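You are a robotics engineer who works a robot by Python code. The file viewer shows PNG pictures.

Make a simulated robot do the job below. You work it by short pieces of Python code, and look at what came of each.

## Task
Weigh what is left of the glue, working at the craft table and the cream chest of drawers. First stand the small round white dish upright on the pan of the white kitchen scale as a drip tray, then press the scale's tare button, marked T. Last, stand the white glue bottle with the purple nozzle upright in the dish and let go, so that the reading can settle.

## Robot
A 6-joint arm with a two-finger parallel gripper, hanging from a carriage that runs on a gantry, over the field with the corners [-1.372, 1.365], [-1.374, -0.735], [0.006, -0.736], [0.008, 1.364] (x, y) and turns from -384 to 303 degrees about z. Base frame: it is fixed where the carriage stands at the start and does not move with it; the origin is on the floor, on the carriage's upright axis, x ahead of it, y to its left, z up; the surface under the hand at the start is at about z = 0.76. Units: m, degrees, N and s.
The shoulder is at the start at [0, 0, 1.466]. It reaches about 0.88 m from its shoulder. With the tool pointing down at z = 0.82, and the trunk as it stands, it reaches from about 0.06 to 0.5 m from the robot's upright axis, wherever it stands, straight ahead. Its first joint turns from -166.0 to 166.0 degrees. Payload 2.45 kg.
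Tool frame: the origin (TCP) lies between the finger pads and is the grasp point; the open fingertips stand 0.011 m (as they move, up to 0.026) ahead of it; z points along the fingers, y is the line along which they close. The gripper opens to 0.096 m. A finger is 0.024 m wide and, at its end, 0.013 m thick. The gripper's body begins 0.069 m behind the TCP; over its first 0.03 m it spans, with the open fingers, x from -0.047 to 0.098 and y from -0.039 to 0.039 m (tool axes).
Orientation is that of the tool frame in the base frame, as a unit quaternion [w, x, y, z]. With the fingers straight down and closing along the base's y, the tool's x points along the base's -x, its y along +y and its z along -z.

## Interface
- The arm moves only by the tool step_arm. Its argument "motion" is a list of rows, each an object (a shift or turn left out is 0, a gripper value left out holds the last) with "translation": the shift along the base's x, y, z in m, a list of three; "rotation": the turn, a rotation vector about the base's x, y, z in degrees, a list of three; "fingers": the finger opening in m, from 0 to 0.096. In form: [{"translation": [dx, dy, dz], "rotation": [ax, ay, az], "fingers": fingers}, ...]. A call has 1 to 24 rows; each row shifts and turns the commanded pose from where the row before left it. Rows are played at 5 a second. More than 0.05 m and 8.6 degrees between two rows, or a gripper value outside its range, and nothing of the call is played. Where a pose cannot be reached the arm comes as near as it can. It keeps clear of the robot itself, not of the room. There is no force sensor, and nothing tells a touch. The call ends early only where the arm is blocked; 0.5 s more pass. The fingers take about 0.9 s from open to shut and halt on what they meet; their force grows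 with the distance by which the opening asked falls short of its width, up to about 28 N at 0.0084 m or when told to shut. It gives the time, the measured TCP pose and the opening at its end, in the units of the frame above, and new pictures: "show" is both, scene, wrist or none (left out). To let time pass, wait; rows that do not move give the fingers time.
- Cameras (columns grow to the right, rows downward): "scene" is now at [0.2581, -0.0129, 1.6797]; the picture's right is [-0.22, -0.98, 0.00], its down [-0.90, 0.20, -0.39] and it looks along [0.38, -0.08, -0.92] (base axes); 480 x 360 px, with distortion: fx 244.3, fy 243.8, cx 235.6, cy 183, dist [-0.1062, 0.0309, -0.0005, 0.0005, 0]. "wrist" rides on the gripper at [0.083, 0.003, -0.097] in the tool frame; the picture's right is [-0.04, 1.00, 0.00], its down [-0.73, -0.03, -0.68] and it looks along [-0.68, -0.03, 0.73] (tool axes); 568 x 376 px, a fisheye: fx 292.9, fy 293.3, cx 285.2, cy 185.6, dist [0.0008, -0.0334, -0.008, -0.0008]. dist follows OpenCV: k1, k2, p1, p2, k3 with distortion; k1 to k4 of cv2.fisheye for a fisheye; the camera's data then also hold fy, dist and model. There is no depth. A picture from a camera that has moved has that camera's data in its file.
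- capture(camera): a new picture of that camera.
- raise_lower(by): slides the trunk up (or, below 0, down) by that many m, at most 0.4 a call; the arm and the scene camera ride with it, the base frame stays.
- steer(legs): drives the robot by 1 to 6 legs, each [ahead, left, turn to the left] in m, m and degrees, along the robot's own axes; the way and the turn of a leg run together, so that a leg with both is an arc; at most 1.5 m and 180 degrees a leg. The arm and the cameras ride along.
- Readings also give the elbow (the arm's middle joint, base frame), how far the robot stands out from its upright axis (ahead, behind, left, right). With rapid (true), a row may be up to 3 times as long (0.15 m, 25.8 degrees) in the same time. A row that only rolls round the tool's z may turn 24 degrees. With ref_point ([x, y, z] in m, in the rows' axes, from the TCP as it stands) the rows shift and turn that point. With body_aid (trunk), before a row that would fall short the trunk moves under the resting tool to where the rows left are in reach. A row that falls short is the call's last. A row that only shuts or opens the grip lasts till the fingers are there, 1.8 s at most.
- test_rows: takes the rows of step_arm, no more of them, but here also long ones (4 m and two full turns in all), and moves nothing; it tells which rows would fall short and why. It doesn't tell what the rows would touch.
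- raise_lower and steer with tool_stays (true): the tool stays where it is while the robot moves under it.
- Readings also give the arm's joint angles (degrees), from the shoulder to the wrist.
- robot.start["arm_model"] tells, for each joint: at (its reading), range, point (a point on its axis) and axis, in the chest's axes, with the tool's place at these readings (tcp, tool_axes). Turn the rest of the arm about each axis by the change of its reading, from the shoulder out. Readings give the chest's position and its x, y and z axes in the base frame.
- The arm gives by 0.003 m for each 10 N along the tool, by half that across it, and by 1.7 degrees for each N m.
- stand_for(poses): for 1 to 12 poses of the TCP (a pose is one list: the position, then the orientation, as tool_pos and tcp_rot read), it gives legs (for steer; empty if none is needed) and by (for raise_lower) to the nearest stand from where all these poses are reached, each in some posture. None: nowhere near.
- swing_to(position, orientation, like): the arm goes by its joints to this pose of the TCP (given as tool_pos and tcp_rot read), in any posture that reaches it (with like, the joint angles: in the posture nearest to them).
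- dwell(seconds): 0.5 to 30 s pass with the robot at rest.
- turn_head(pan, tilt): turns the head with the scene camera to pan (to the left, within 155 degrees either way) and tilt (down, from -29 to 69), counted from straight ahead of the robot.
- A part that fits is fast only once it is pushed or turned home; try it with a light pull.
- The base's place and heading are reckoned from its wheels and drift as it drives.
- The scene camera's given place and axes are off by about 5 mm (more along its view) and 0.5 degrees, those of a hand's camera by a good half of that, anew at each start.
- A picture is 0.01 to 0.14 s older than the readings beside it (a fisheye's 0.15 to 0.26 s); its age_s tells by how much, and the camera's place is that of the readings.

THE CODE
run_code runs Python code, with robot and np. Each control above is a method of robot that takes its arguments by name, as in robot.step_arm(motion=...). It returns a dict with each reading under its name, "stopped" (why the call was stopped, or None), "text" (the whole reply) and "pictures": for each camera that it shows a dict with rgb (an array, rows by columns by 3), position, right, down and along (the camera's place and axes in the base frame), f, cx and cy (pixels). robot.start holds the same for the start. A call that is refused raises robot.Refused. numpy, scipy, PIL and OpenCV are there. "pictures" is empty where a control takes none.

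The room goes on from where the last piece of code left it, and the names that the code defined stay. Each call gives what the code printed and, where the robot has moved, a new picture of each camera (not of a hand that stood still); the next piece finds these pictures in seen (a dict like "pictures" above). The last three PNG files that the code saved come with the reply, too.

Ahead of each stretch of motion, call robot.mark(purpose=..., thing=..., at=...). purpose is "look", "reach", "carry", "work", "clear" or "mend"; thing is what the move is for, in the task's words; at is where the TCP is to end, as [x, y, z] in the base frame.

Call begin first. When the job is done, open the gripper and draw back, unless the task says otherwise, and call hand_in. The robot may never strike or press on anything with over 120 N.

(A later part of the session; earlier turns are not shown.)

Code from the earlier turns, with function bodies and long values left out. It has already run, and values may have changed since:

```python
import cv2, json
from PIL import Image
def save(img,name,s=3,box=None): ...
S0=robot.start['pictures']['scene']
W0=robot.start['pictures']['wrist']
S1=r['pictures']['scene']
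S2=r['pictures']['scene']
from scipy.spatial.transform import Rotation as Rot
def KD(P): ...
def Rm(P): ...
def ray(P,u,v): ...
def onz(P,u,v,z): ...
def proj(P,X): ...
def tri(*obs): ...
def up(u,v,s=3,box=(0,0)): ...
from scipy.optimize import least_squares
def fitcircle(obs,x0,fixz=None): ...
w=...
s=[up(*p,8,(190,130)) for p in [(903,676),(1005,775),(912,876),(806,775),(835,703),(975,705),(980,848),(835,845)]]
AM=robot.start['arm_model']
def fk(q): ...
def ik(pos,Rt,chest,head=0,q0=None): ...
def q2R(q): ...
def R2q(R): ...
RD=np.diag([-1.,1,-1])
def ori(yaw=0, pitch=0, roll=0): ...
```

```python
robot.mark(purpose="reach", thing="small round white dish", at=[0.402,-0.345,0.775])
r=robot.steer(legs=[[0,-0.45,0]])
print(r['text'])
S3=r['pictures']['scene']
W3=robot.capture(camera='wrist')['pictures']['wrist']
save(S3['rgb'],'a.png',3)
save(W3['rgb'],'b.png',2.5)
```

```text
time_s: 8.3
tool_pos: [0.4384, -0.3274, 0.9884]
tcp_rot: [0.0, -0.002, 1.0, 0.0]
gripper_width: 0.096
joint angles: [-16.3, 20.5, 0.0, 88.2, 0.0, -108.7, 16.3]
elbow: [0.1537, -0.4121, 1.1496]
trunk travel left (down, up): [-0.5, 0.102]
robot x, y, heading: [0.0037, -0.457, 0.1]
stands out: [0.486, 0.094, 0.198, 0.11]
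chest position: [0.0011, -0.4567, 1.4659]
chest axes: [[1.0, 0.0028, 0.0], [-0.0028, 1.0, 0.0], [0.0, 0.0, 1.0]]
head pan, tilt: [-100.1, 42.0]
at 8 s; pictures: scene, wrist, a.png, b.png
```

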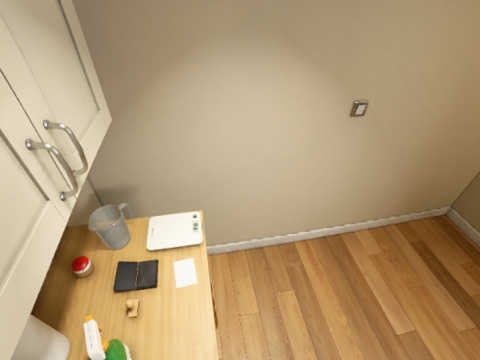

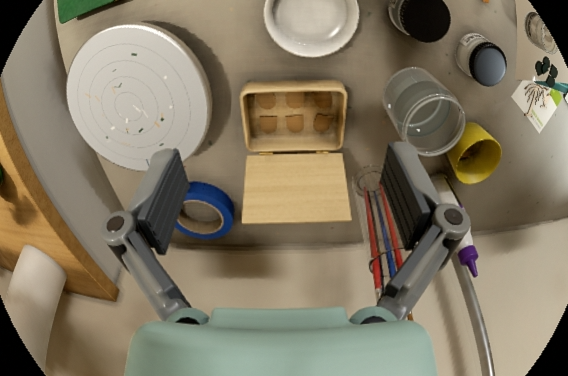

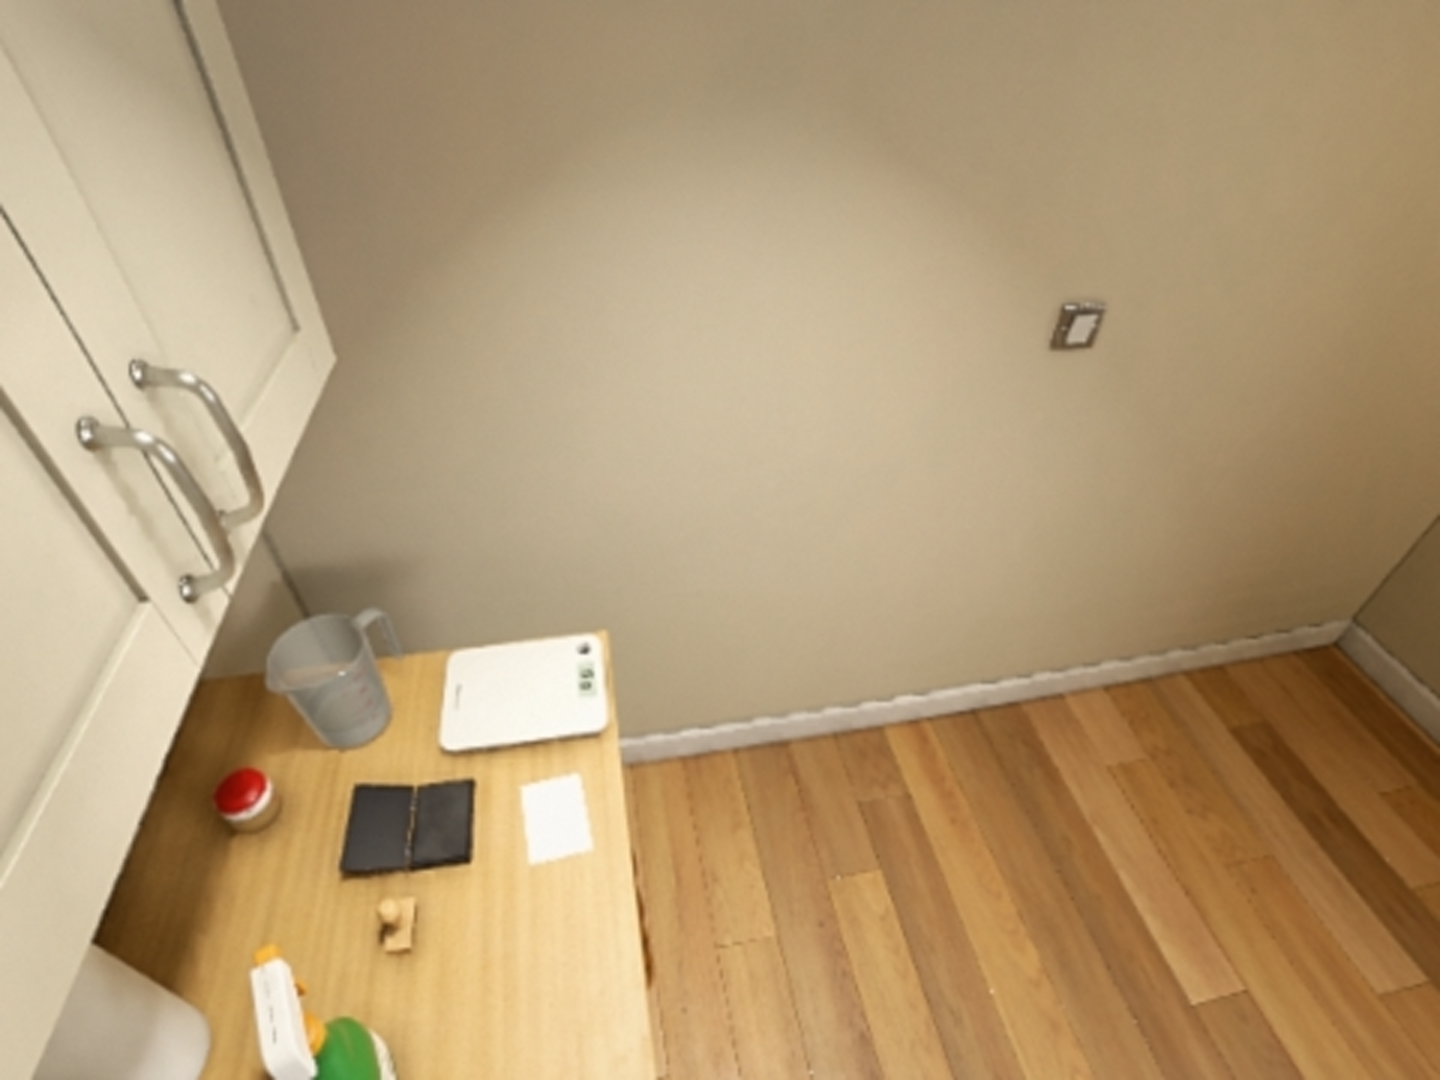

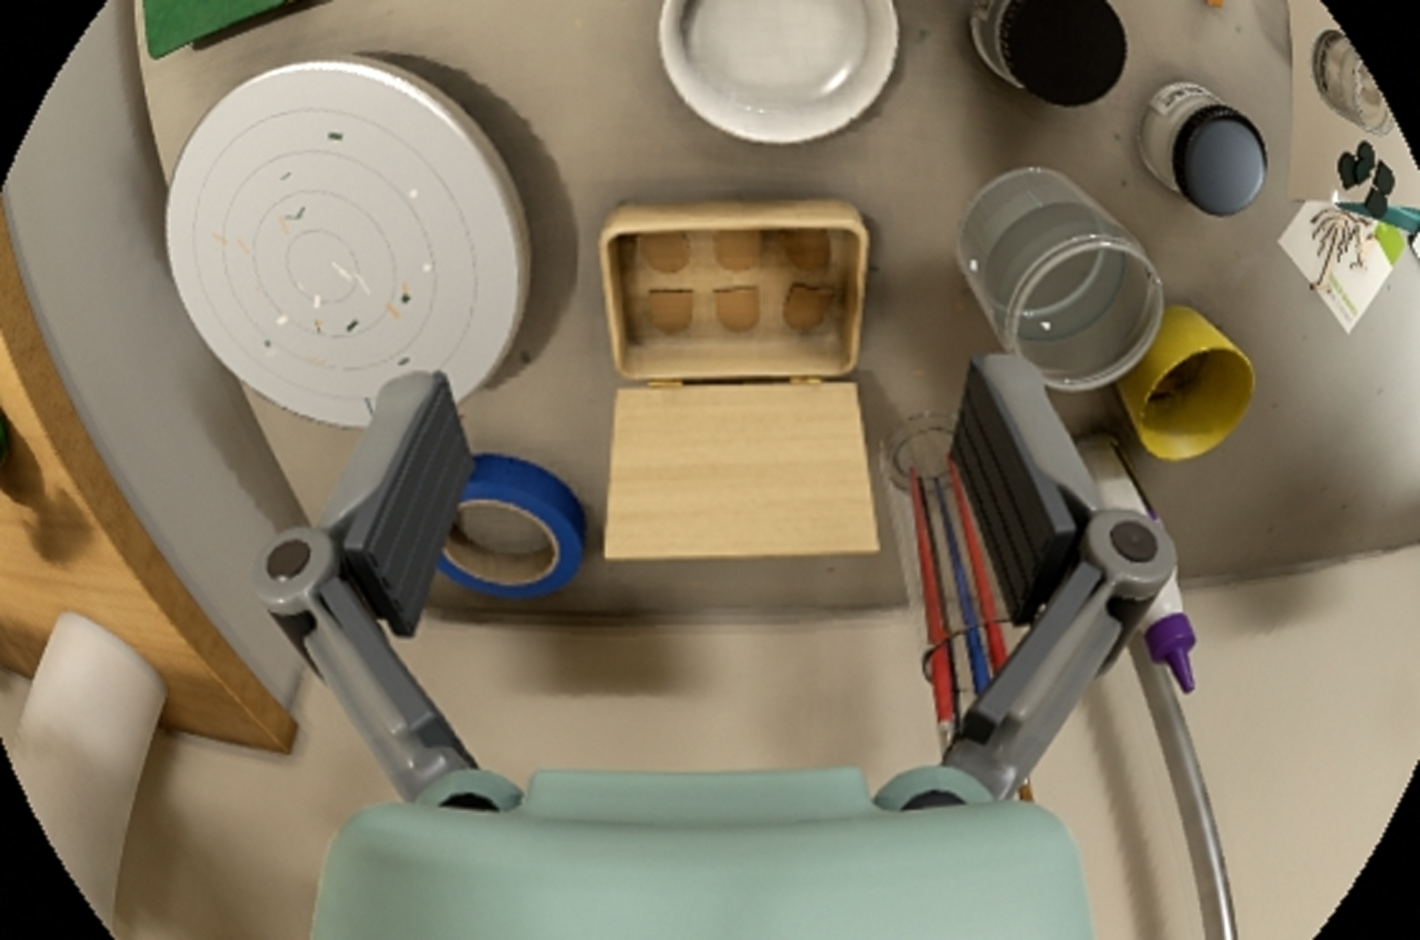

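```python
print('nozzle',tri((W3,*up(1189,690,2.5)),(W0,*up(321,716,2.5))))
print('card corner',tri((W3,*up(1350,333,2.5)),(W0,*up(695,303,2.5))),tri((W3,*up(1279,243,2.5)),(W0,*up(464,217,2.5))))
print('lid corner',tri((W3,*up(878,549,2.5)),(W0,*up(97,542,2.5))),tri((W3,*up(605,557,2.5)),(W0,*up(18,537,2.5))))
print('button',tri((S2,*up(903,254,10,(100,130))),(S3,*up(584,648))))
print('chest corner',tri((S2,*up(960,229,10,(100,130))),(S3,*up(607,630))))
print('paper',tri((S2,*up(882,498,10,(100,130))),(S3,*up(579,773))),tri((S2,*up(757,668,10,(100,130))),(S3,*up(531,864))))
print('cupb corner',tri((S2,*up(393,236)),(S3,*up(336,357))))
print('handle',tri((S2,*up(327,316)),(S3,*up(187,588))))
print('spray',tri((S2,*up(355,568)),(S3,*up(266,950))))
w3=[up(*p,2.5) for p in [(659,35),(668,80),(700,119),(740,138),(785,143),(830,133),(870,105),(893,68),(899,30)]]
print(fitcircle([(W0,w),(S0,s),(W3,w3)],[0.4,-0.3,0.045,0.78]))
for z in (0.78,0.79,0.80): print(z,fitcircle([(W3,w3)],[0.4,-0.3,0.045,0.78],z))
save(W3['rgb'],'a.png',8,(250,0,380,70))
save(S3['rgb'],'b.png',12,(135,200,220,260))
```

```text
nozzle (array([ 0.6635, -0.0846,  0.9368]), [0.0005, 0.0005])
card corner (array([0.5421, 0.1144, 0.7656]), [0.0003, 0.0003]) (array([0.4861, 0.0047, 0.7643]), [0.0007, 0.0007])
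lid corner (array([ 0.5981, -0.261 ,  0.8795]), [0.0009, 0.0009]) (array([ 0.5966, -0.3807,  0.8815]), [0.0006, 0.0006])
button (array([ 0.2426, -1.2462,  0.9072]), [0.0003, 0.0003])
chest corner (array([ 0.2088, -1.2921,  0.8888]), [0.0007, 0.0007])
paper (array([ 0.2616, -1.0521,  0.8925]), [0.0002, 0.0002]) (array([ 0.3246, -0.9428,  0.888 ]), [0.001, 0.001])
cupb corner (array([ 0.4949, -1.4116,  1.3071]), [0.0013, 0.0013])
handle (array([ 0.4834, -0.9422,  1.367 ]), [0.0013, 0.0013])
spray (array([ 0.5026, -0.795 ,  1.1029]), [0.0001, 0.0001])
(array([ 0.4026, -0.3006,  0.047 ,  0.7884]), np.float64(0.00399987530830543))
0.78 (array([ 0.4042, -0.2998,  0.0491,  0.78  ]), np.float64(0.0007003230486832338))
0.79 (array([ 0.4026, -0.3006,  0.0475,  0.78  ]), np.float64(0.0006774476770566168))
0.8 (array([ 0.401 , -0.3014,  0.0459,  0.78  ]), np.float64(0.0006545631294432586))
at 8 s; pictures: a.png, b.png
```

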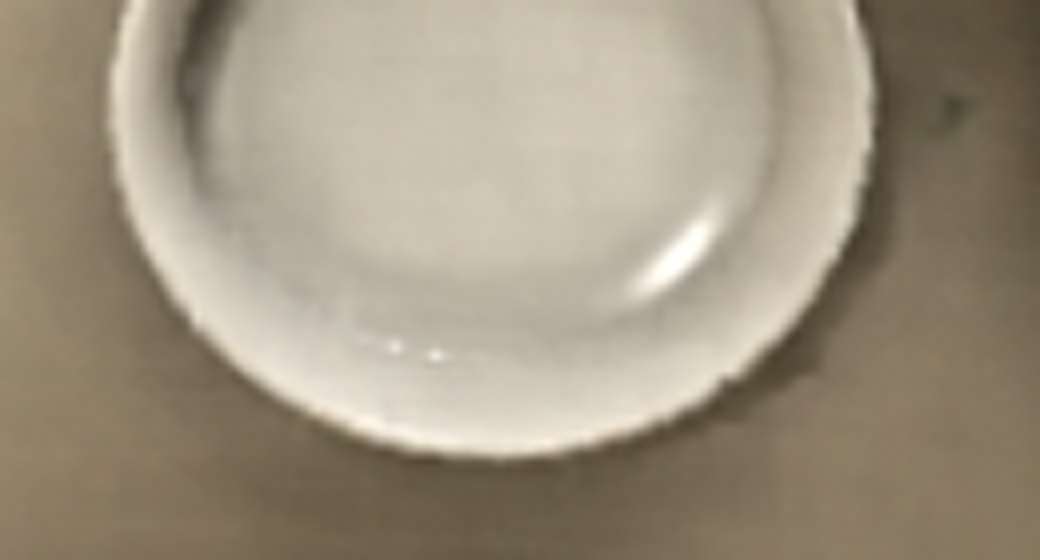

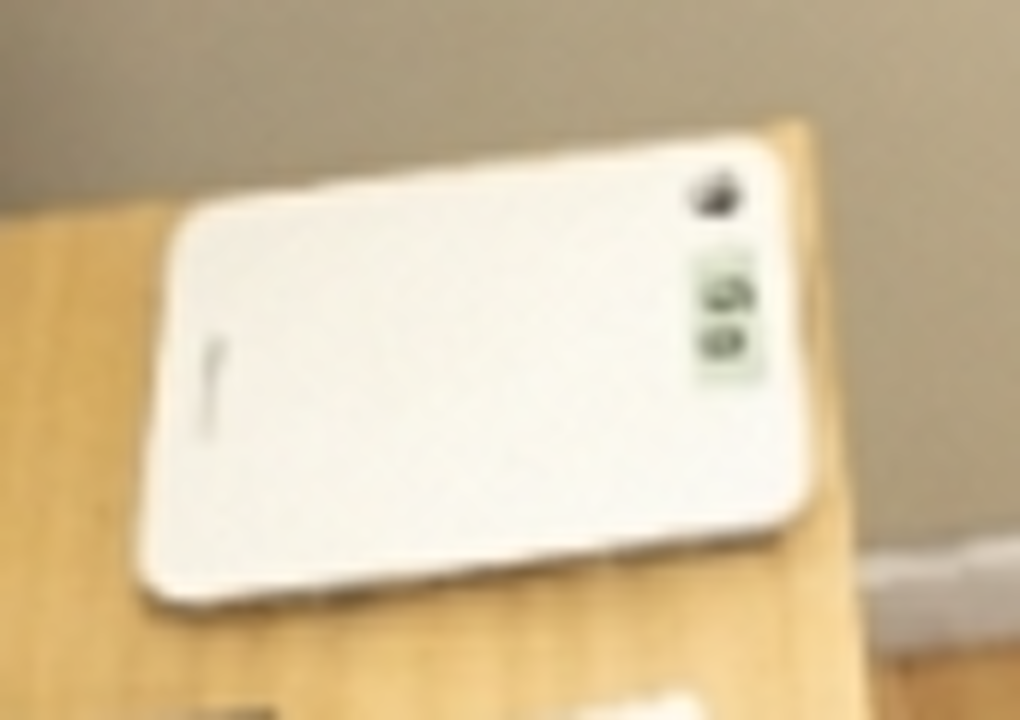

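```python
from scipy.spatial.transform import Slerp
from scipy.interpolate import PchipInterpolator
ST={'r':r}
def cur():
    r=ST['r'];return np.array(r['tool_pos'],float),q2R(r['tcp_rot'])
def plan(wps,step=0.035,astep=7.0,f=None,f0=None,nmin=2,start=None,ease=0.35):
    """wps: list of (pos,R); one smooth path through them"""
    p0,R0=cur() if start is None else start
    Ps=[p0]+[np.array(w[0],float) for w in wps];Rs=[R0]+[w[1] for w in wps]
    c=[0]
    for i in range(1,len(Ps)):
        c.append(c[-1]+max(np.linalg.norm(Ps[i]-Ps[i-1])/step,np.degrees(Rot.from_matrix(Rs[i]@Rs[i-1].T).magnitude())/astep,1e-3))
    c=np.array(c);pi=PchipInterpolator(c,np.array(Ps));sl=Slerp(c,Rot.from_matrix(Rs))
    n=max(nmin,int(np.ceil(c[-1])))
    while True:
        t=np.linspace(0,1,n+1);t=(1-ease)*t+ease*(3*t**2-2*t**3);sv=np.clip(t*c[-1],0,c[-1])
        P=pi(sv);RR=sl(sv)
        rows=[{'translation':(P[i+1]-P[i]).tolist(),'rotation':np.degrees((RR[i+1]*RR[i].inv()).as_rotvec()).tolist()} for i in range(n)]
        if all(np.linalg.norm(x['translation'])<0.0495 and np.linalg.norm(x['rotation'])<8.5 for x in rows):break
        n+=1
    if f is not None:
        for x in rows: x['fingers']=float(f)
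    return rows
def go(rows,show='both',**kw):
    r=robot.step_arm(motion=rows,show=show,**kw);ST['r']=r
    print({k:r[k] for k in ('stopped','time_s','tool_pos','tcp_rot','gripper_width','joint angles','chest position')})
    return r
rows=plan([([0.395,-0.355,0.85],ori(0,0,10))],f=0.04)
print(len(rows),robot.test_rows(motion=rows)['text'])
r=go(rows)
W4=r['pictures']['wrist'];save(W4['rgb'],'a.png',2.5)
```

```text
5 every row is in reach
{'stopped': None, 'time_s': 9.7, 'tool_pos': [0.3943, -0.3564, 0.8493], 'tcp_rot': [-0.001, 0.002, 0.996, 0.086], 'gripper_width': 0.0397, 'joint angles': [-9.1, 10.3, 0.0, 75.8, 9.8, -84.7, 8.7], 'chest position': [0.0012, -0.4571, 1.4659]}
at 10 s; pictures: scene, wrist, a.png
```

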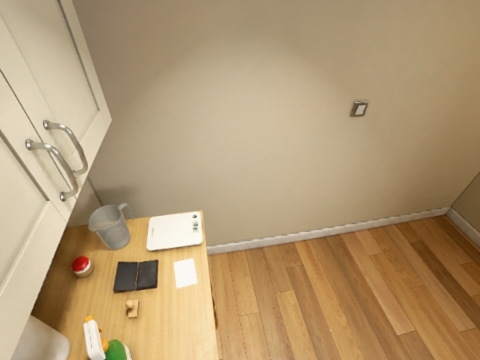

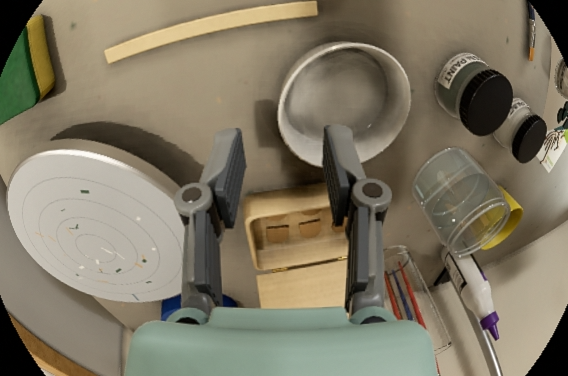

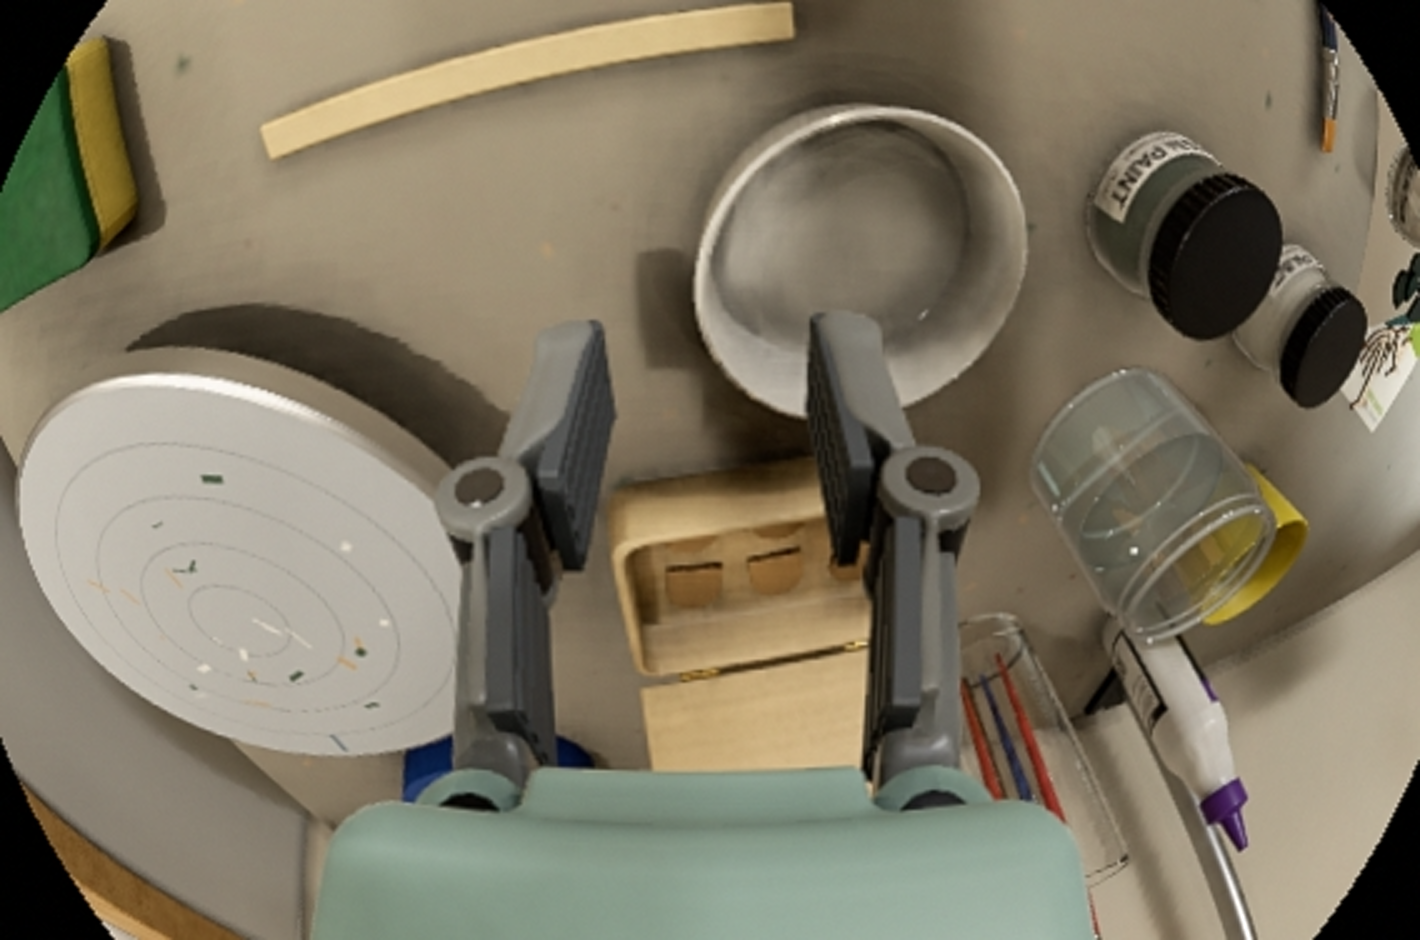

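```python
W4=robot.capture(camera='wrist')['pictures']['wrist']
save(W4['rgb'],'a.png',8,(265,30,425,180))
w4=[up(*p,2.5) for p in [(695,290),(706,345),(740,388),(800,416),(905,407),(970,367),(1010,310),(1027,250),(1015,190),(975,138),(920,113),(860,108),(800,127),(745,172),(712,225)]]
print(fitcircle([(W3,w3),(W4,w4)],[0.4,-0.3,0.045,0.78]))
for z in (0.78,0.79,0.80): print(z,fitcircle([(W4,w4)],[0.4,-0.3,0.045,0.78],z))
print('nozzle',tri((W3,*up(1189,690,2.5)),(W0,*up(321,716,2.5)),(W4,*up(1241,847,2.5))))
print('card',tri((W3,*up(1350,333,2.5)),(W0,*up(695,303,2.5)),(W4,*up(1373,430,2.5))))
print('speck',tri((W3,*up(922,35,2.5)),(W4,*up(1031,228,2.5))))
def overlay(P,curves,name,s=6,box=None):
    img=P['rgb'];box=box or (0,0,img.shape[1],img.shape[0])
    im=cv2.resize(img[box[1]:box[3],box[0]:box[2]],None,fx=s,fy=s,interpolation=cv2.INTER_CUBIC).copy()
    cols=[(255,0,0),(0,200,0),(0,80,255),(255,200,0),(255,0,255),(0,255,255)]
    for i,c in enumerate(curves):
        uv=(proj(P,c)-np.array(box[:2])+.5)*s-.5
        for u,v in uv:
            if abs(u)<1e4 and abs(v)<1e4: cv2.circle(im,(int(round(u)),int(round(v))),2,cols[i%6],-1)
    Image.fromarray(im).save(name)
def circ(x,y,rad,z,n=48):
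    a=np.linspace(0,2*np.pi,n,endpoint=False);return np.c_[x+rad*np.cos(a),y+rad*np.sin(a),np.full(n,z)]
overlay(W0,[circ(.4026,-.3006,.047,.788),circ(.4026,-.3006,.041,.762)],'b.png',12,(0,45,60,120))
overlay(W4,[circ(.4026,-.3006,.047,.788),circ(.4026,-.3006,.041,.762)],'c.png',8,(265,30,425,180))
```

```text
(array([ 0.4051, -0.3008,  0.0481,  0.7832]), np.float64(0.0017246338070211267))
0.78 (array([ 0.4074, -0.3001,  0.0491,  0.78  ]), np.float64(0.0006755957409212282))
0.79 (array([ 0.4016, -0.3042,  0.0462,  0.78  ]), np.float64(0.0006351400181767997))
0.8 (array([ 0.3959, -0.3083,  0.0433,  0.78  ]), np.float64(0.0005946888931813513))
nozzle (array([ 0.6656, -0.0857,  0.9355]), [0.0024, 0.0005, 0.0022])
card (array([0.5435, 0.1148, 0.7628]), [0.0022, 0.0005, 0.0019])
speck (array([ 0.4055, -0.234 ,  0.7556]), [0.0001, 0.0001])
at 10 s; pictures: a.png, b.png, c.png
```

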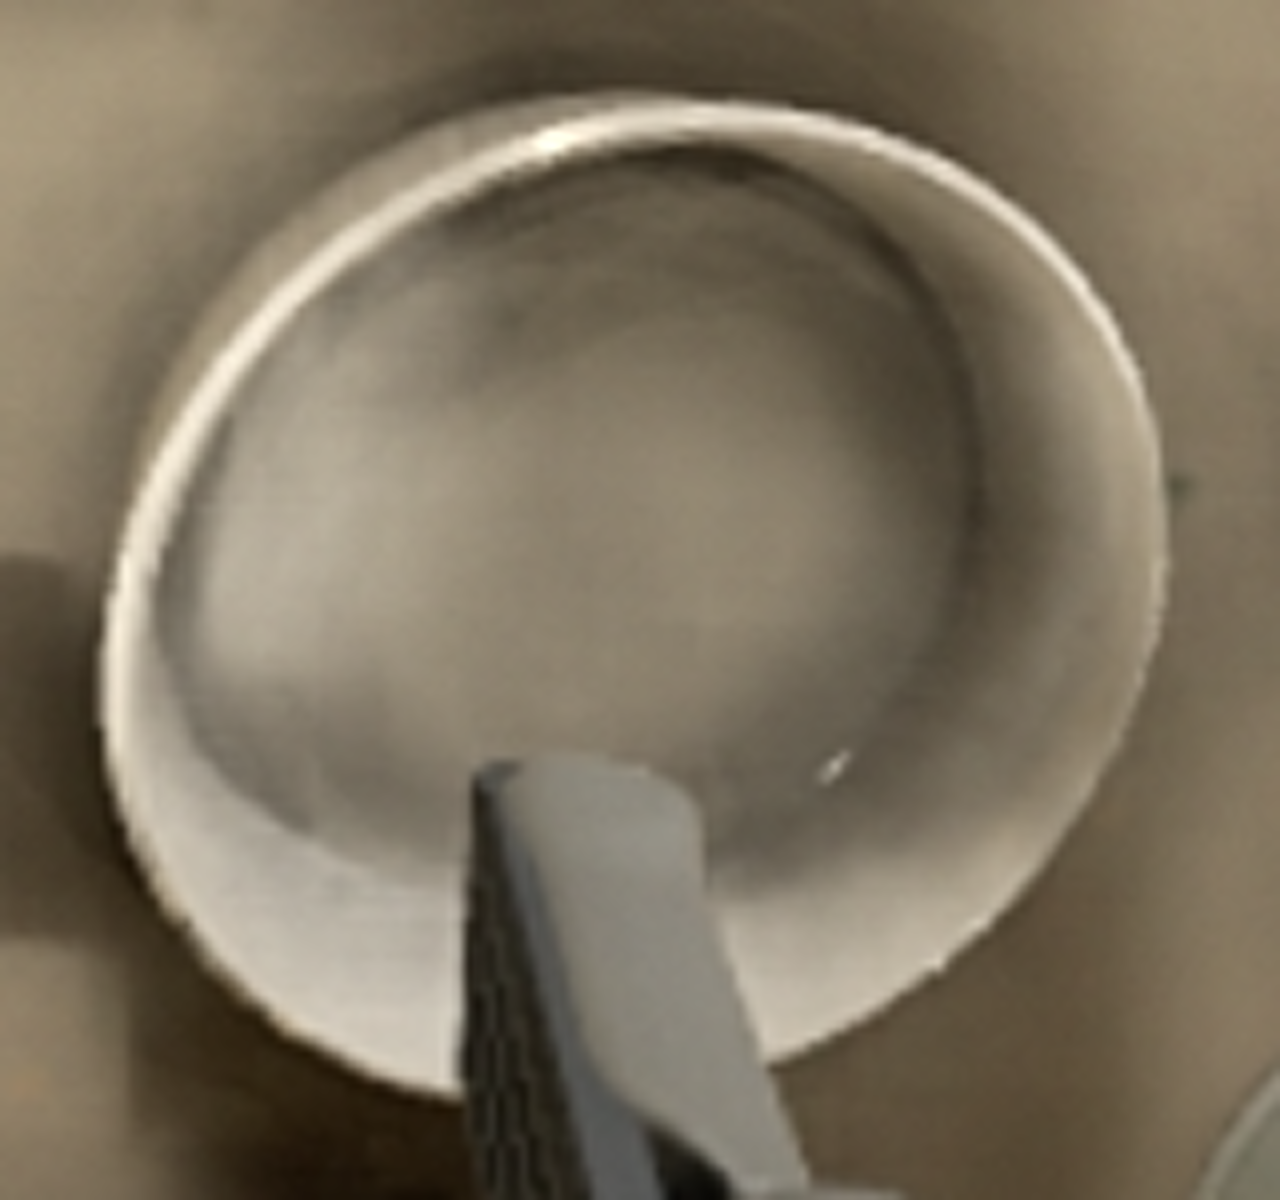

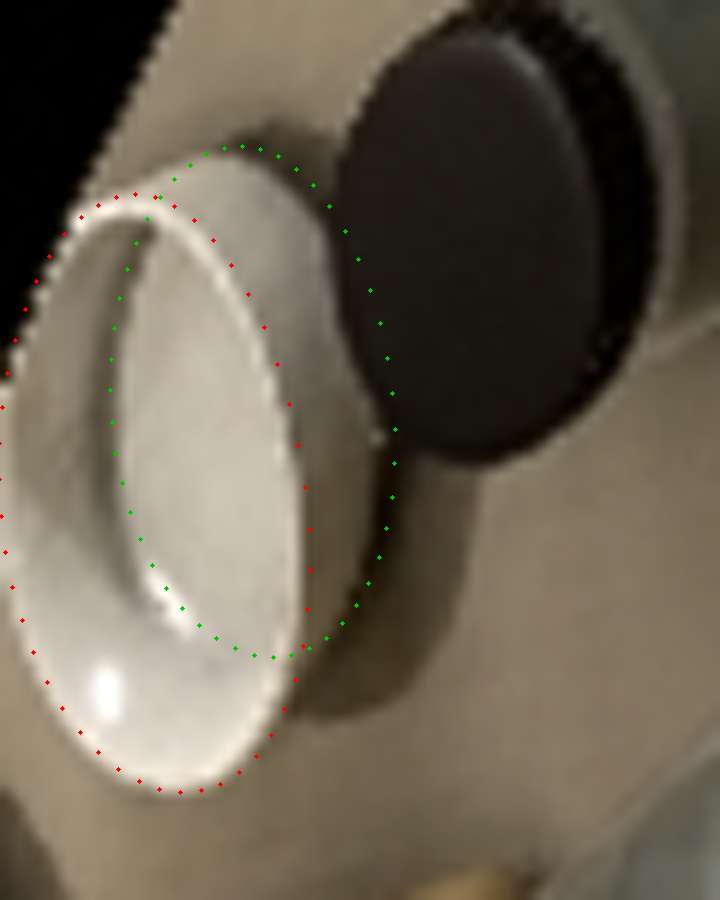

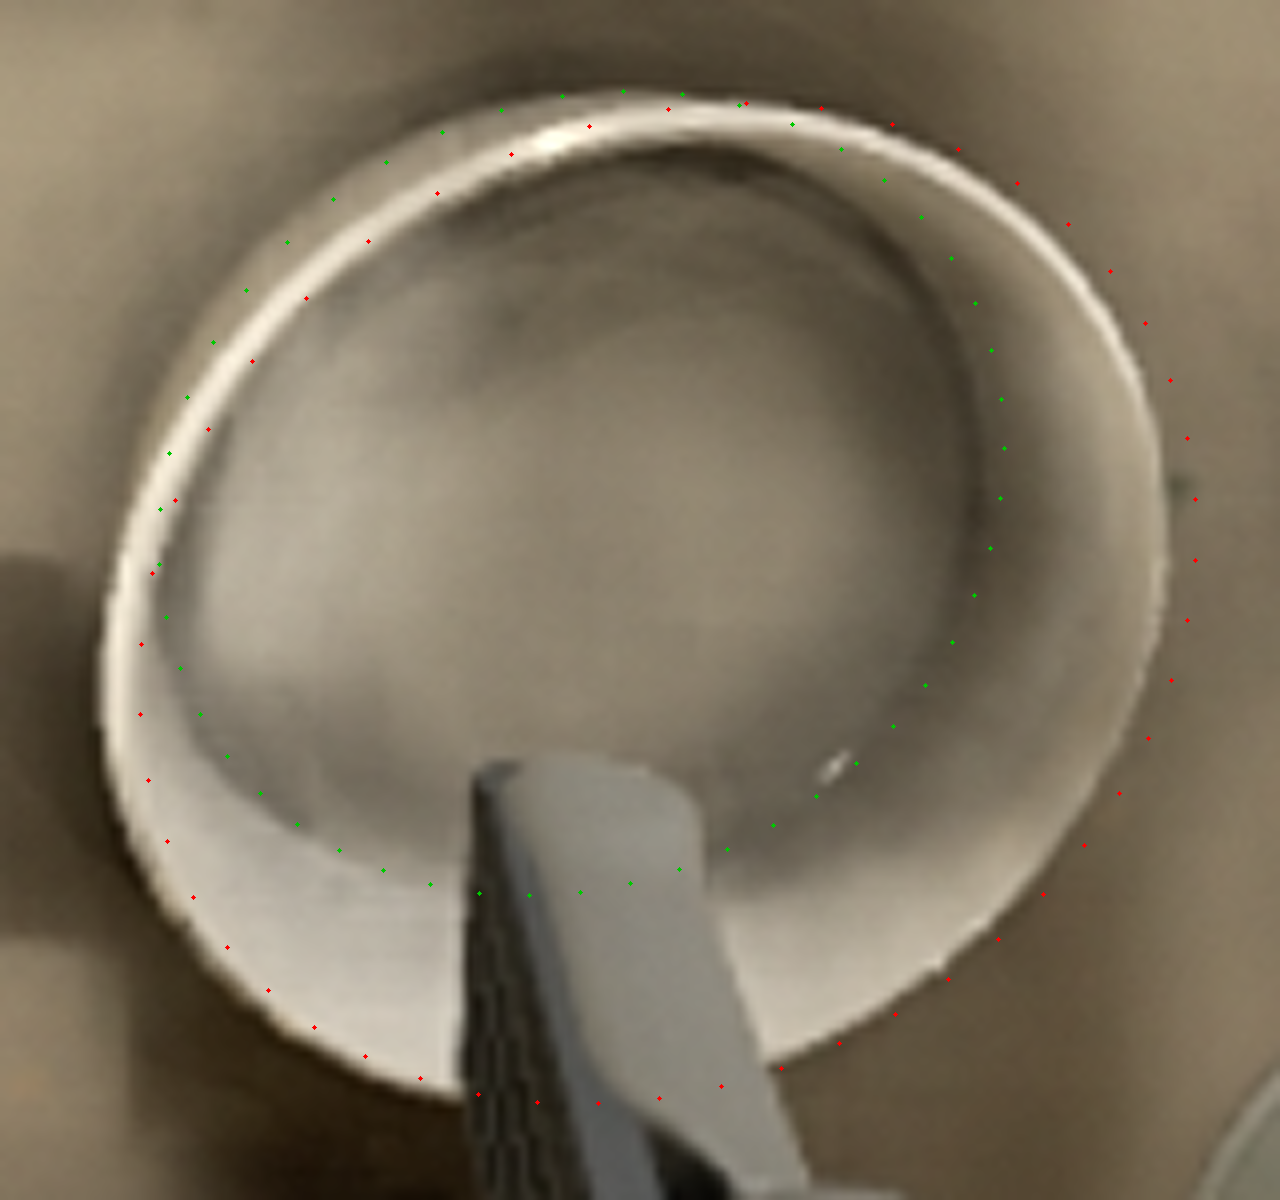

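```python
def tool_cam(P,r):
    p=np.array(r['tool_pos']);R=q2R(r['tcp_rot'])
    return R.T@(P['position']-p),R.T@Rm(P)
cp0,cR0=tool_cam(W0,robot.start);print(cp0,cR0.T)
print(tool_cam(W4,ST['r']))
def corr(P,x,od=None):
    # x: shift (camera axes) and turn (camera axes)
    Q=dict(P);R=Rm(P);pos=P['position']+R@x[:3];R=R@Rot.from_rotvec(x[3:6]).as_matrix()
    if od is not None:
        Rz=Rot.from_euler('z',od[2]).as_matrix();pos=Rz@pos+np.array([od[0],od[1],od[3]]);R=Rz@R
    Q['position']=pos;Q['right'],Q['down'],Q['along']=R.T;return Q
TC=dict(W0);TC['position']=cp0;TC['right'],TC['down'],TC['along']=cR0.T
U=lambda p:np.array(up(*p,2.5))
tr=[[('3',(335,136)),('4',(212,479))],[('3',(413,193)),('4',(346,546))],[('3',(427,267)),('4',(385,623))],[('3',(406,298)),('4',(361,652))],
[('3',(352,325)),('4',(296,676))],[('3',(404,361)),('4',(372,706))],[('3',(268,344)),('4',(193,687))],[('3',(281,321)),('4',(204,668))],[('3',(286,176)),('4',(157,524))],
[('3',(922,35)),('4',(1031,228))],[('3',(578,23)),('4',(547,249))],[('3',(617,388)),('4',(641,688))],
[('3',(1189,690)),('0',(321,716)),('4',(1241,847))],[('3',(1350,333)),('0',(695,303)),('4',(1373,430))],
[('3',(878,549)),('0',(97,542))],[('3',(605,557)),('0',(18,537))],[('3',(1279,243)),('0',(464,217))]]
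fing=[((441,371),(974,358),0.048),((474,463),(951,454),0.048),((413,635),(1018,624),0.048),((288,558),(1134,539),None),
      ((598,321),(812,315),0.01985),((616,413),(808,407),0.01985),((582,569),(843,562),0.01985),((478,486),(932,475),None)]
VW={'0':W0,'3':W3,'4':W4}
X0=[tri(*[(VW[k],*U(p)) for k,p in t])[0] for t in tr]
def f0(a,b,h):
    o,d=ray(TC,*U(a));h=h or .04;X=o+d*(-h-o[1])/d[1];return [X[0],h,X[2]]
F0=[f0(*f) for f in fing]
def res(v):
    x=v[:6];od=v[6:10];X=v[10:10+3*len(tr)].reshape(-1,3);F=v[10+3*len(tr):].reshape(-1,3)
    V={'0':corr(W0,x,od),'3':corr(W3,x),'4':corr(W4,x)};T=corr(TC,x);o=[x[:3]/.003,x[3:]/np.radians(.3),od/np.array([.004,.006,.005,.001])]
    for t,Xi in zip(tr,X):
        for k,p in t:o.append((proj(V[k],Xi)[0]-U(p))/.6)
    for (a,b,h),Fi in zip(fing,F):
        o.append((proj(T,Fi*[1,-1,1])[0]-U(a))/.7);o.append((proj(T,Fi)[0]-U(b))/.7)
        if h:o.append([(Fi[1]-h)/.0005])
    o.append([np.std(X[:9,2])*3/.0007]);o.append([(F[0,0]+F[1,0])/.001,(F[4,0]+F[5,0])/.001,(F[0,2]-F[1,2])/.001,(F[4,2]-F[5,2])/.001])
    return np.concatenate([np.ravel(a) for a in o])
sol=least_squares(res,np.r_[np.zeros(10),np.ravel(X0),np.ravel(F0)],x_scale=1e-3)
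XC=sol.x[:6];print(XC[:3],np.degrees(XC[3:]),sol.x[6:10],np.sqrt(np.mean(sol.fun**2)))
print(sol.x[10:].reshape(-1,3))
C0,C3,C4=corr(W0,XC,sol.x[6:10]),corr(W3,XC),corr(W4,XC)
print(fitcircle([(C0,w),(C3,w3),(C4,w4)],[0.4,-0.3,0.045,0.78]),fitcircle([(C3,w3),(C4,w4)],[0.4,-0.3,0.045,0.78]))
```

```text
[ 0.0823  0.0025 -0.0967] [[-0.0383  0.9993 -0.0002]
 [-0.7334 -0.0282 -0.6792]
 [-0.6788 -0.026   0.734 ]]
(array([ 0.0829,  0.0039, -0.0983]), array([[-0.0399, -0.7334, -0.6786],
       [ 0.9992, -0.0291, -0.0273],
       [ 0.0003, -0.6792,  0.734 ]]))
[ 0.0015 -0.006   0.0071] [ 0.4828  0.0065 -0.2176] [-0.0004  0.0052  0.0017 -0.0001] 0.5953185031611591
[[ 0.4198 -0.4847  0.7966]
 [ 0.4519 -0.454   0.7965]
 [ 0.4881 -0.4556  0.7966]
 [ 0.5027 -0.4706  0.7965]
 [ 0.5141 -0.5038  0.7965]
 [ 0.5374 -0.4817  0.7966]
 [ 0.5191 -0.5592  0.7963]
 [ 0.5068 -0.5446  0.7963]
 [ 0.4327 -0.5153  0.7965]
 [ 0.402  -0.234   0.7498]
 [ 0.395  -0.3838  0.7505]
 [ 0.5708 -0.3799  0.7814]
 [ 0.6676 -0.0796  0.9223]
 [ 0.5422  0.1216  0.7486]
 [ 0.6006 -0.2583  0.8656]
 [ 0.5997 -0.3799  0.8676]
 [ 0.4849  0.0101  0.7493]
 [ 0.0113  0.0479  0.017 ]
 [-0.0117  0.0476  0.0173]
 [-0.0098  0.0481 -0.0255]
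 [ 0.0151  0.0573 -0.0308]
 [ 0.0114  0.0201  0.0312]
 [-0.011   0.0199  0.0315]
 [-0.0057  0.0204 -0.0146]
 [ 0.0161  0.0307 -0.0182]]
(array([ 0.4031, -0.2992,  0.047 ,  0.7756]), np.float64(0.002806019650993488)) (array([ 0.4023, -0.2995,  0.0472,  0.7767]), np.float64(0.0014500281260154818))
at 10 s; pictures: none, as the robot has not moved
```

```python
TC['position']=np.array([0.0828,0.003,-0.0972])
def res(v):
    x=v[:6];od=v[6:10];nz=v[10:28].reshape(3,6);X=v[28:28+3*len(tr)].reshape(-1,3);F=v[28+3*len(tr):].reshape(-1,3)
    V={'0':corr(W0,x+nz[0],od),'3':corr(W3,x+nz[1]),'4':corr(W4,x+nz[2])};T=corr(TC,x)
    o=[x[:3]/.002,x[3:]/np.radians(.3),od/np.array([.004,.006,.005,.001]),nz[:,:3]/.0007,nz[:,3:]/np.radians(.1)]
    for t,Xi in zip(tr,X):
        for k,p in t:o.append((proj(V[k],Xi)[0]-U(p))/.6)
    for (a,b,h),Fi in zip(fing,F):
        o.append((proj(T,Fi*[1,-1,1])[0]-U(a))/.7);o.append((proj(T,Fi)[0]-U(b))/.7)
        if h:o.append([(Fi[1]-h)/.0005])
    o.append((X[:9,2]-X[:9,2].mean())/.0007);o.append([(F[0,0]+F[1,0])/.001,(F[4,0]+F[5,0])/.001,(F[0,2]-F[1,2])/.001,(F[4,2]-F[5,2])/.001,(F[0,2]-.0105)/.001])
    return np.concatenate([np.ravel(a) for a in o])
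sol=least_squares(res,np.r_[np.zeros(28),np.ravel(X0),np.ravel(F0)],x_scale=1e-3)
XC=sol.x[:6];print(XC[:3],np.degrees(XC[3:]),sol.x[6:10],np.sqrt(np.mean(sol.fun**2)))
nz=sol.x[10:28].reshape(3,6);print(nz)
print(sol.x[28:].reshape(-1,3))
C0,C3,C4=corr(W0,XC+nz[0],sol.x[6:10]),corr(W3,XC+nz[1]),corr(W4,XC+nz[2])
print(fitcircle([(C0,w),(C3,w3),(C4,w4)],[0.4,-0.3,0.045,0.78]),fitcircle([(C3,w3),(C4,w4)],[0.4,-0.3,0.045,0.78]))
D=fitcircle([(C0,w),(C3,w3),(C4,w4)],[0.4,-0.3,0.045,0.78])[0]
cs=[circ(D[0],D[1],D[2],D[3]),circ(D[0],D[1],.041,D[3]-.022),circ(D[0],D[1],.038,D[3]-.022)]
overlay(C0,cs,'b.png',12,(0,45,60,120))
overlay(C4,cs,'c.png',8,(265,30,425,180))
overlay(C3,cs,'a.png',8,(250,0,380,70))
```

```text
[ 0.0005 -0.0017  0.002 ] [ 0.2273  0.2304 -0.1545] [-0.0008  0.0028  0.002   0.0002] 0.4463159082831297
[[ 0.      0.0001 -0.0001 -0.0001  0.     -0.0002]
 [-0.0006 -0.0001 -0.      0.0005 -0.0018  0.0002]
 [ 0.0006 -0.0001  0.0002 -0.      0.001  -0.0007]]
[[ 0.4205 -0.4854  0.8031]
 [ 0.4528 -0.4548  0.803 ]
 [ 0.4891 -0.4564  0.8032]
 [ 0.5037 -0.4714  0.8031]
 [ 0.5152 -0.5046  0.8031]
 [ 0.5386 -0.4825  0.8032]
 [ 0.5202 -0.56    0.8029]
 [ 0.5078 -0.5454  0.8028]
 [ 0.4335 -0.516   0.8029]
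 [ 0.4026 -0.2347  0.757 ]
 [ 0.3959 -0.3845  0.7569]
 [ 0.5713 -0.3804  0.789 ]
 [ 0.6669 -0.0808  0.931 ]
 [ 0.542   0.12    0.758 ]
 [ 0.6012 -0.2593  0.8731]
 [ 0.6008 -0.381   0.8745]
 [ 0.4855  0.0087  0.7578]
 [ 0.0113  0.0481  0.01  ]
 [-0.0117  0.0477  0.0102]
 [-0.0092  0.0481 -0.033 ]
 [ 0.0168  0.0563 -0.0391]
 [ 0.0114  0.0202  0.0242]
 [-0.0111  0.0199  0.0244]
 [-0.0046  0.0203 -0.0226]
 [ 0.0187  0.0297 -0.0278]]
(array([ 0.404 , -0.3   ,  0.047 ,  0.7825]), np.float64(0.003543167249404254)) (array([ 0.4028, -0.3003,  0.0473,  0.7838]), np.float64(0.0011835058254162645))
at 10 s; pictures: b.png, c.png, a.png
```

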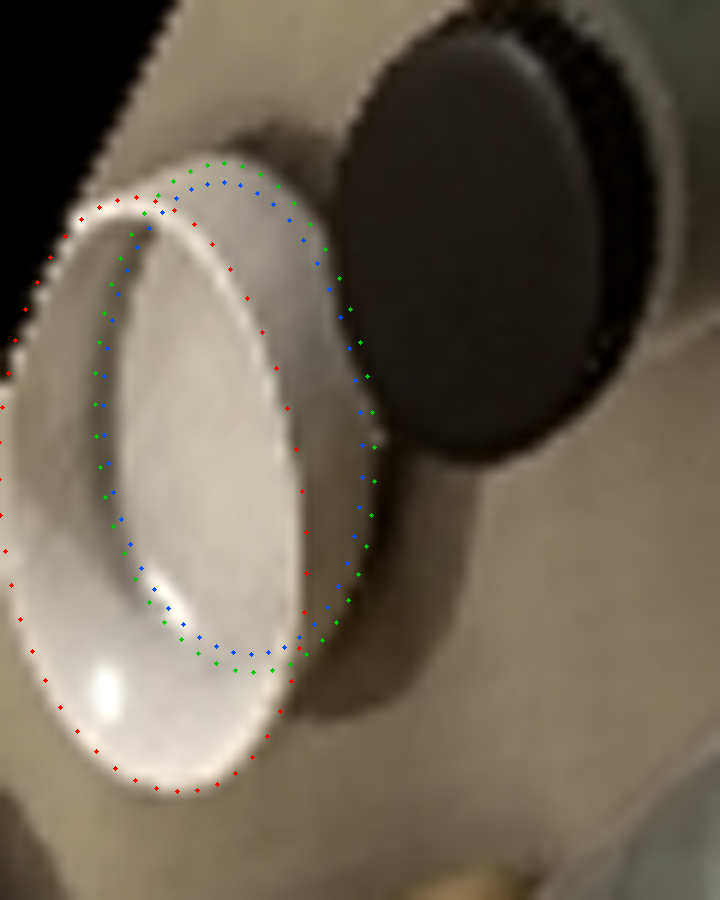

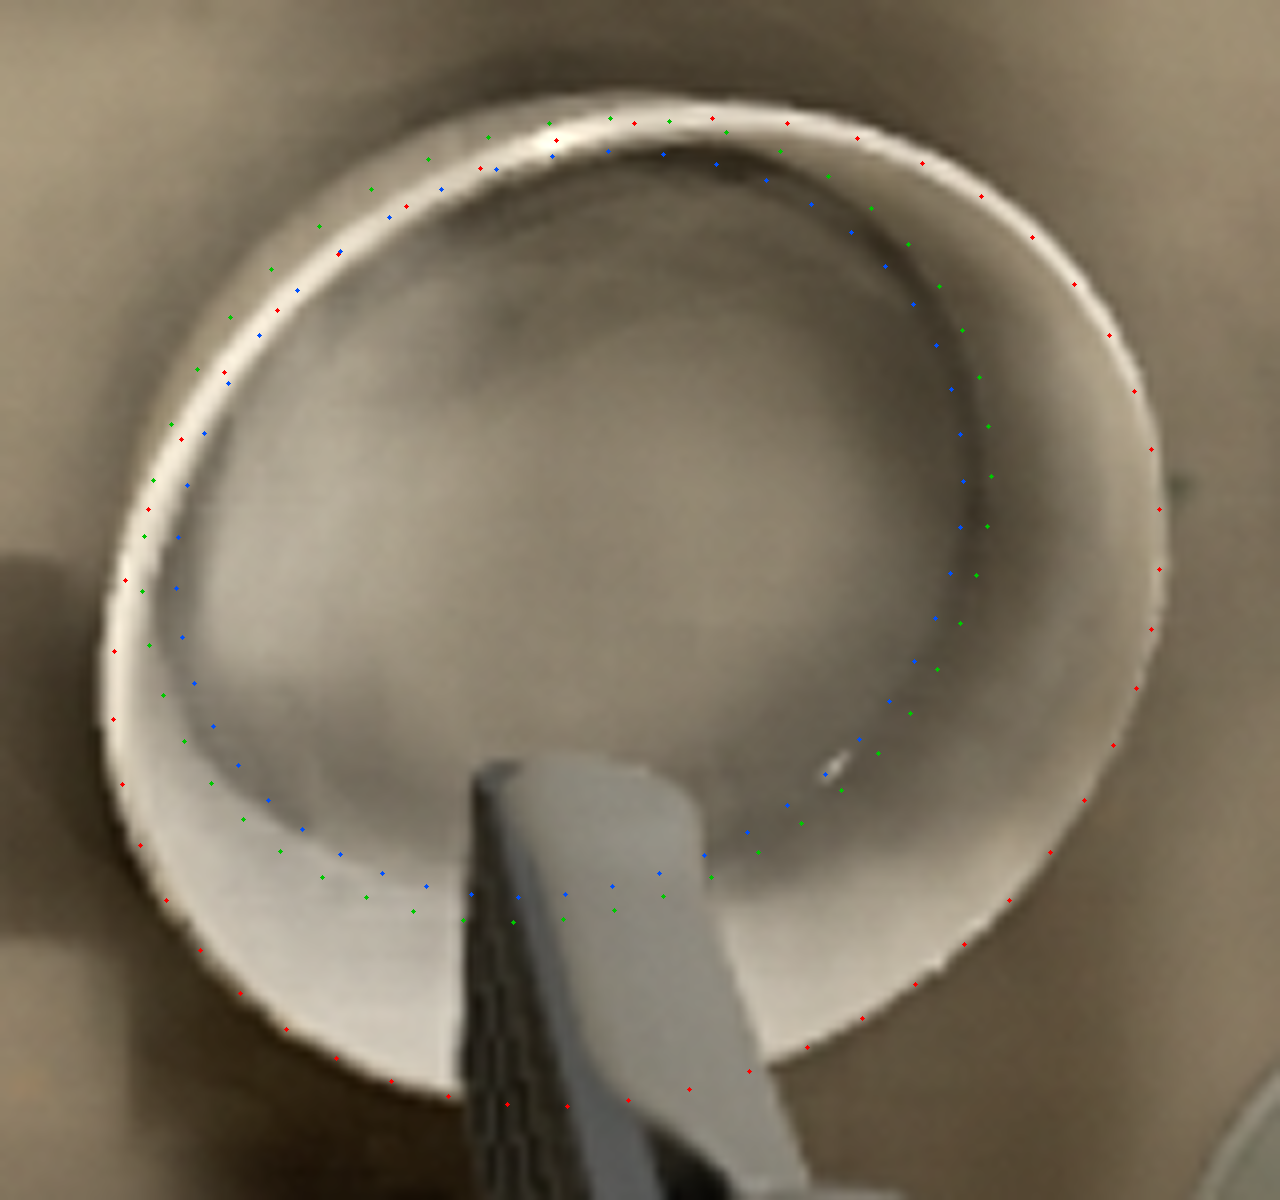

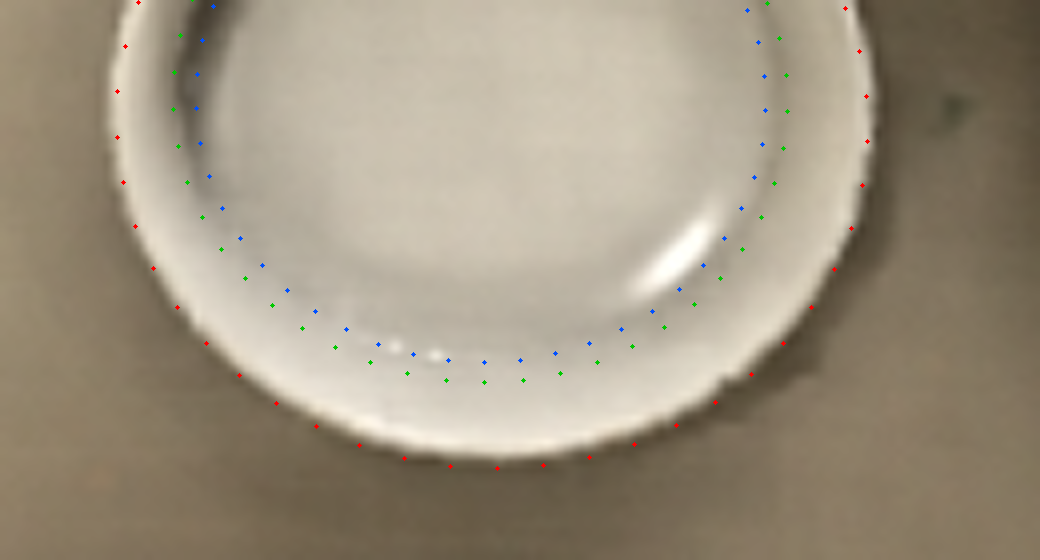

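```python
Rg=ori(0,0,11)
pg=np.array([0.4028,-0.3482,0.7935])
rows=plan([(pg-Rg[:,2]*0.025,Rg),(pg,Rg)],step=0.016,f=0.028)
r=go(rows)
W5=robot.capture(camera='wrist')['pictures']['wrist'];save(W5['rgb'],'a.png',4,(170,30,480,280))
```

```text
{'stopped': None, 'time_s': 10.9, 'tool_pos': [0.4058, -0.3461, 0.7944], 'tcp_rot': [0.001, -0.001, 0.995, 0.097], 'gripper_width': 0.0276, 'joint angles': [-9.5, 15.6, 0.0, 57.6, 11.5, -71.6, 6.0], 'chest position': [0.0013, -0.4571, 1.4659]}
at 11 s; pictures: scene, wrist, a.png
```

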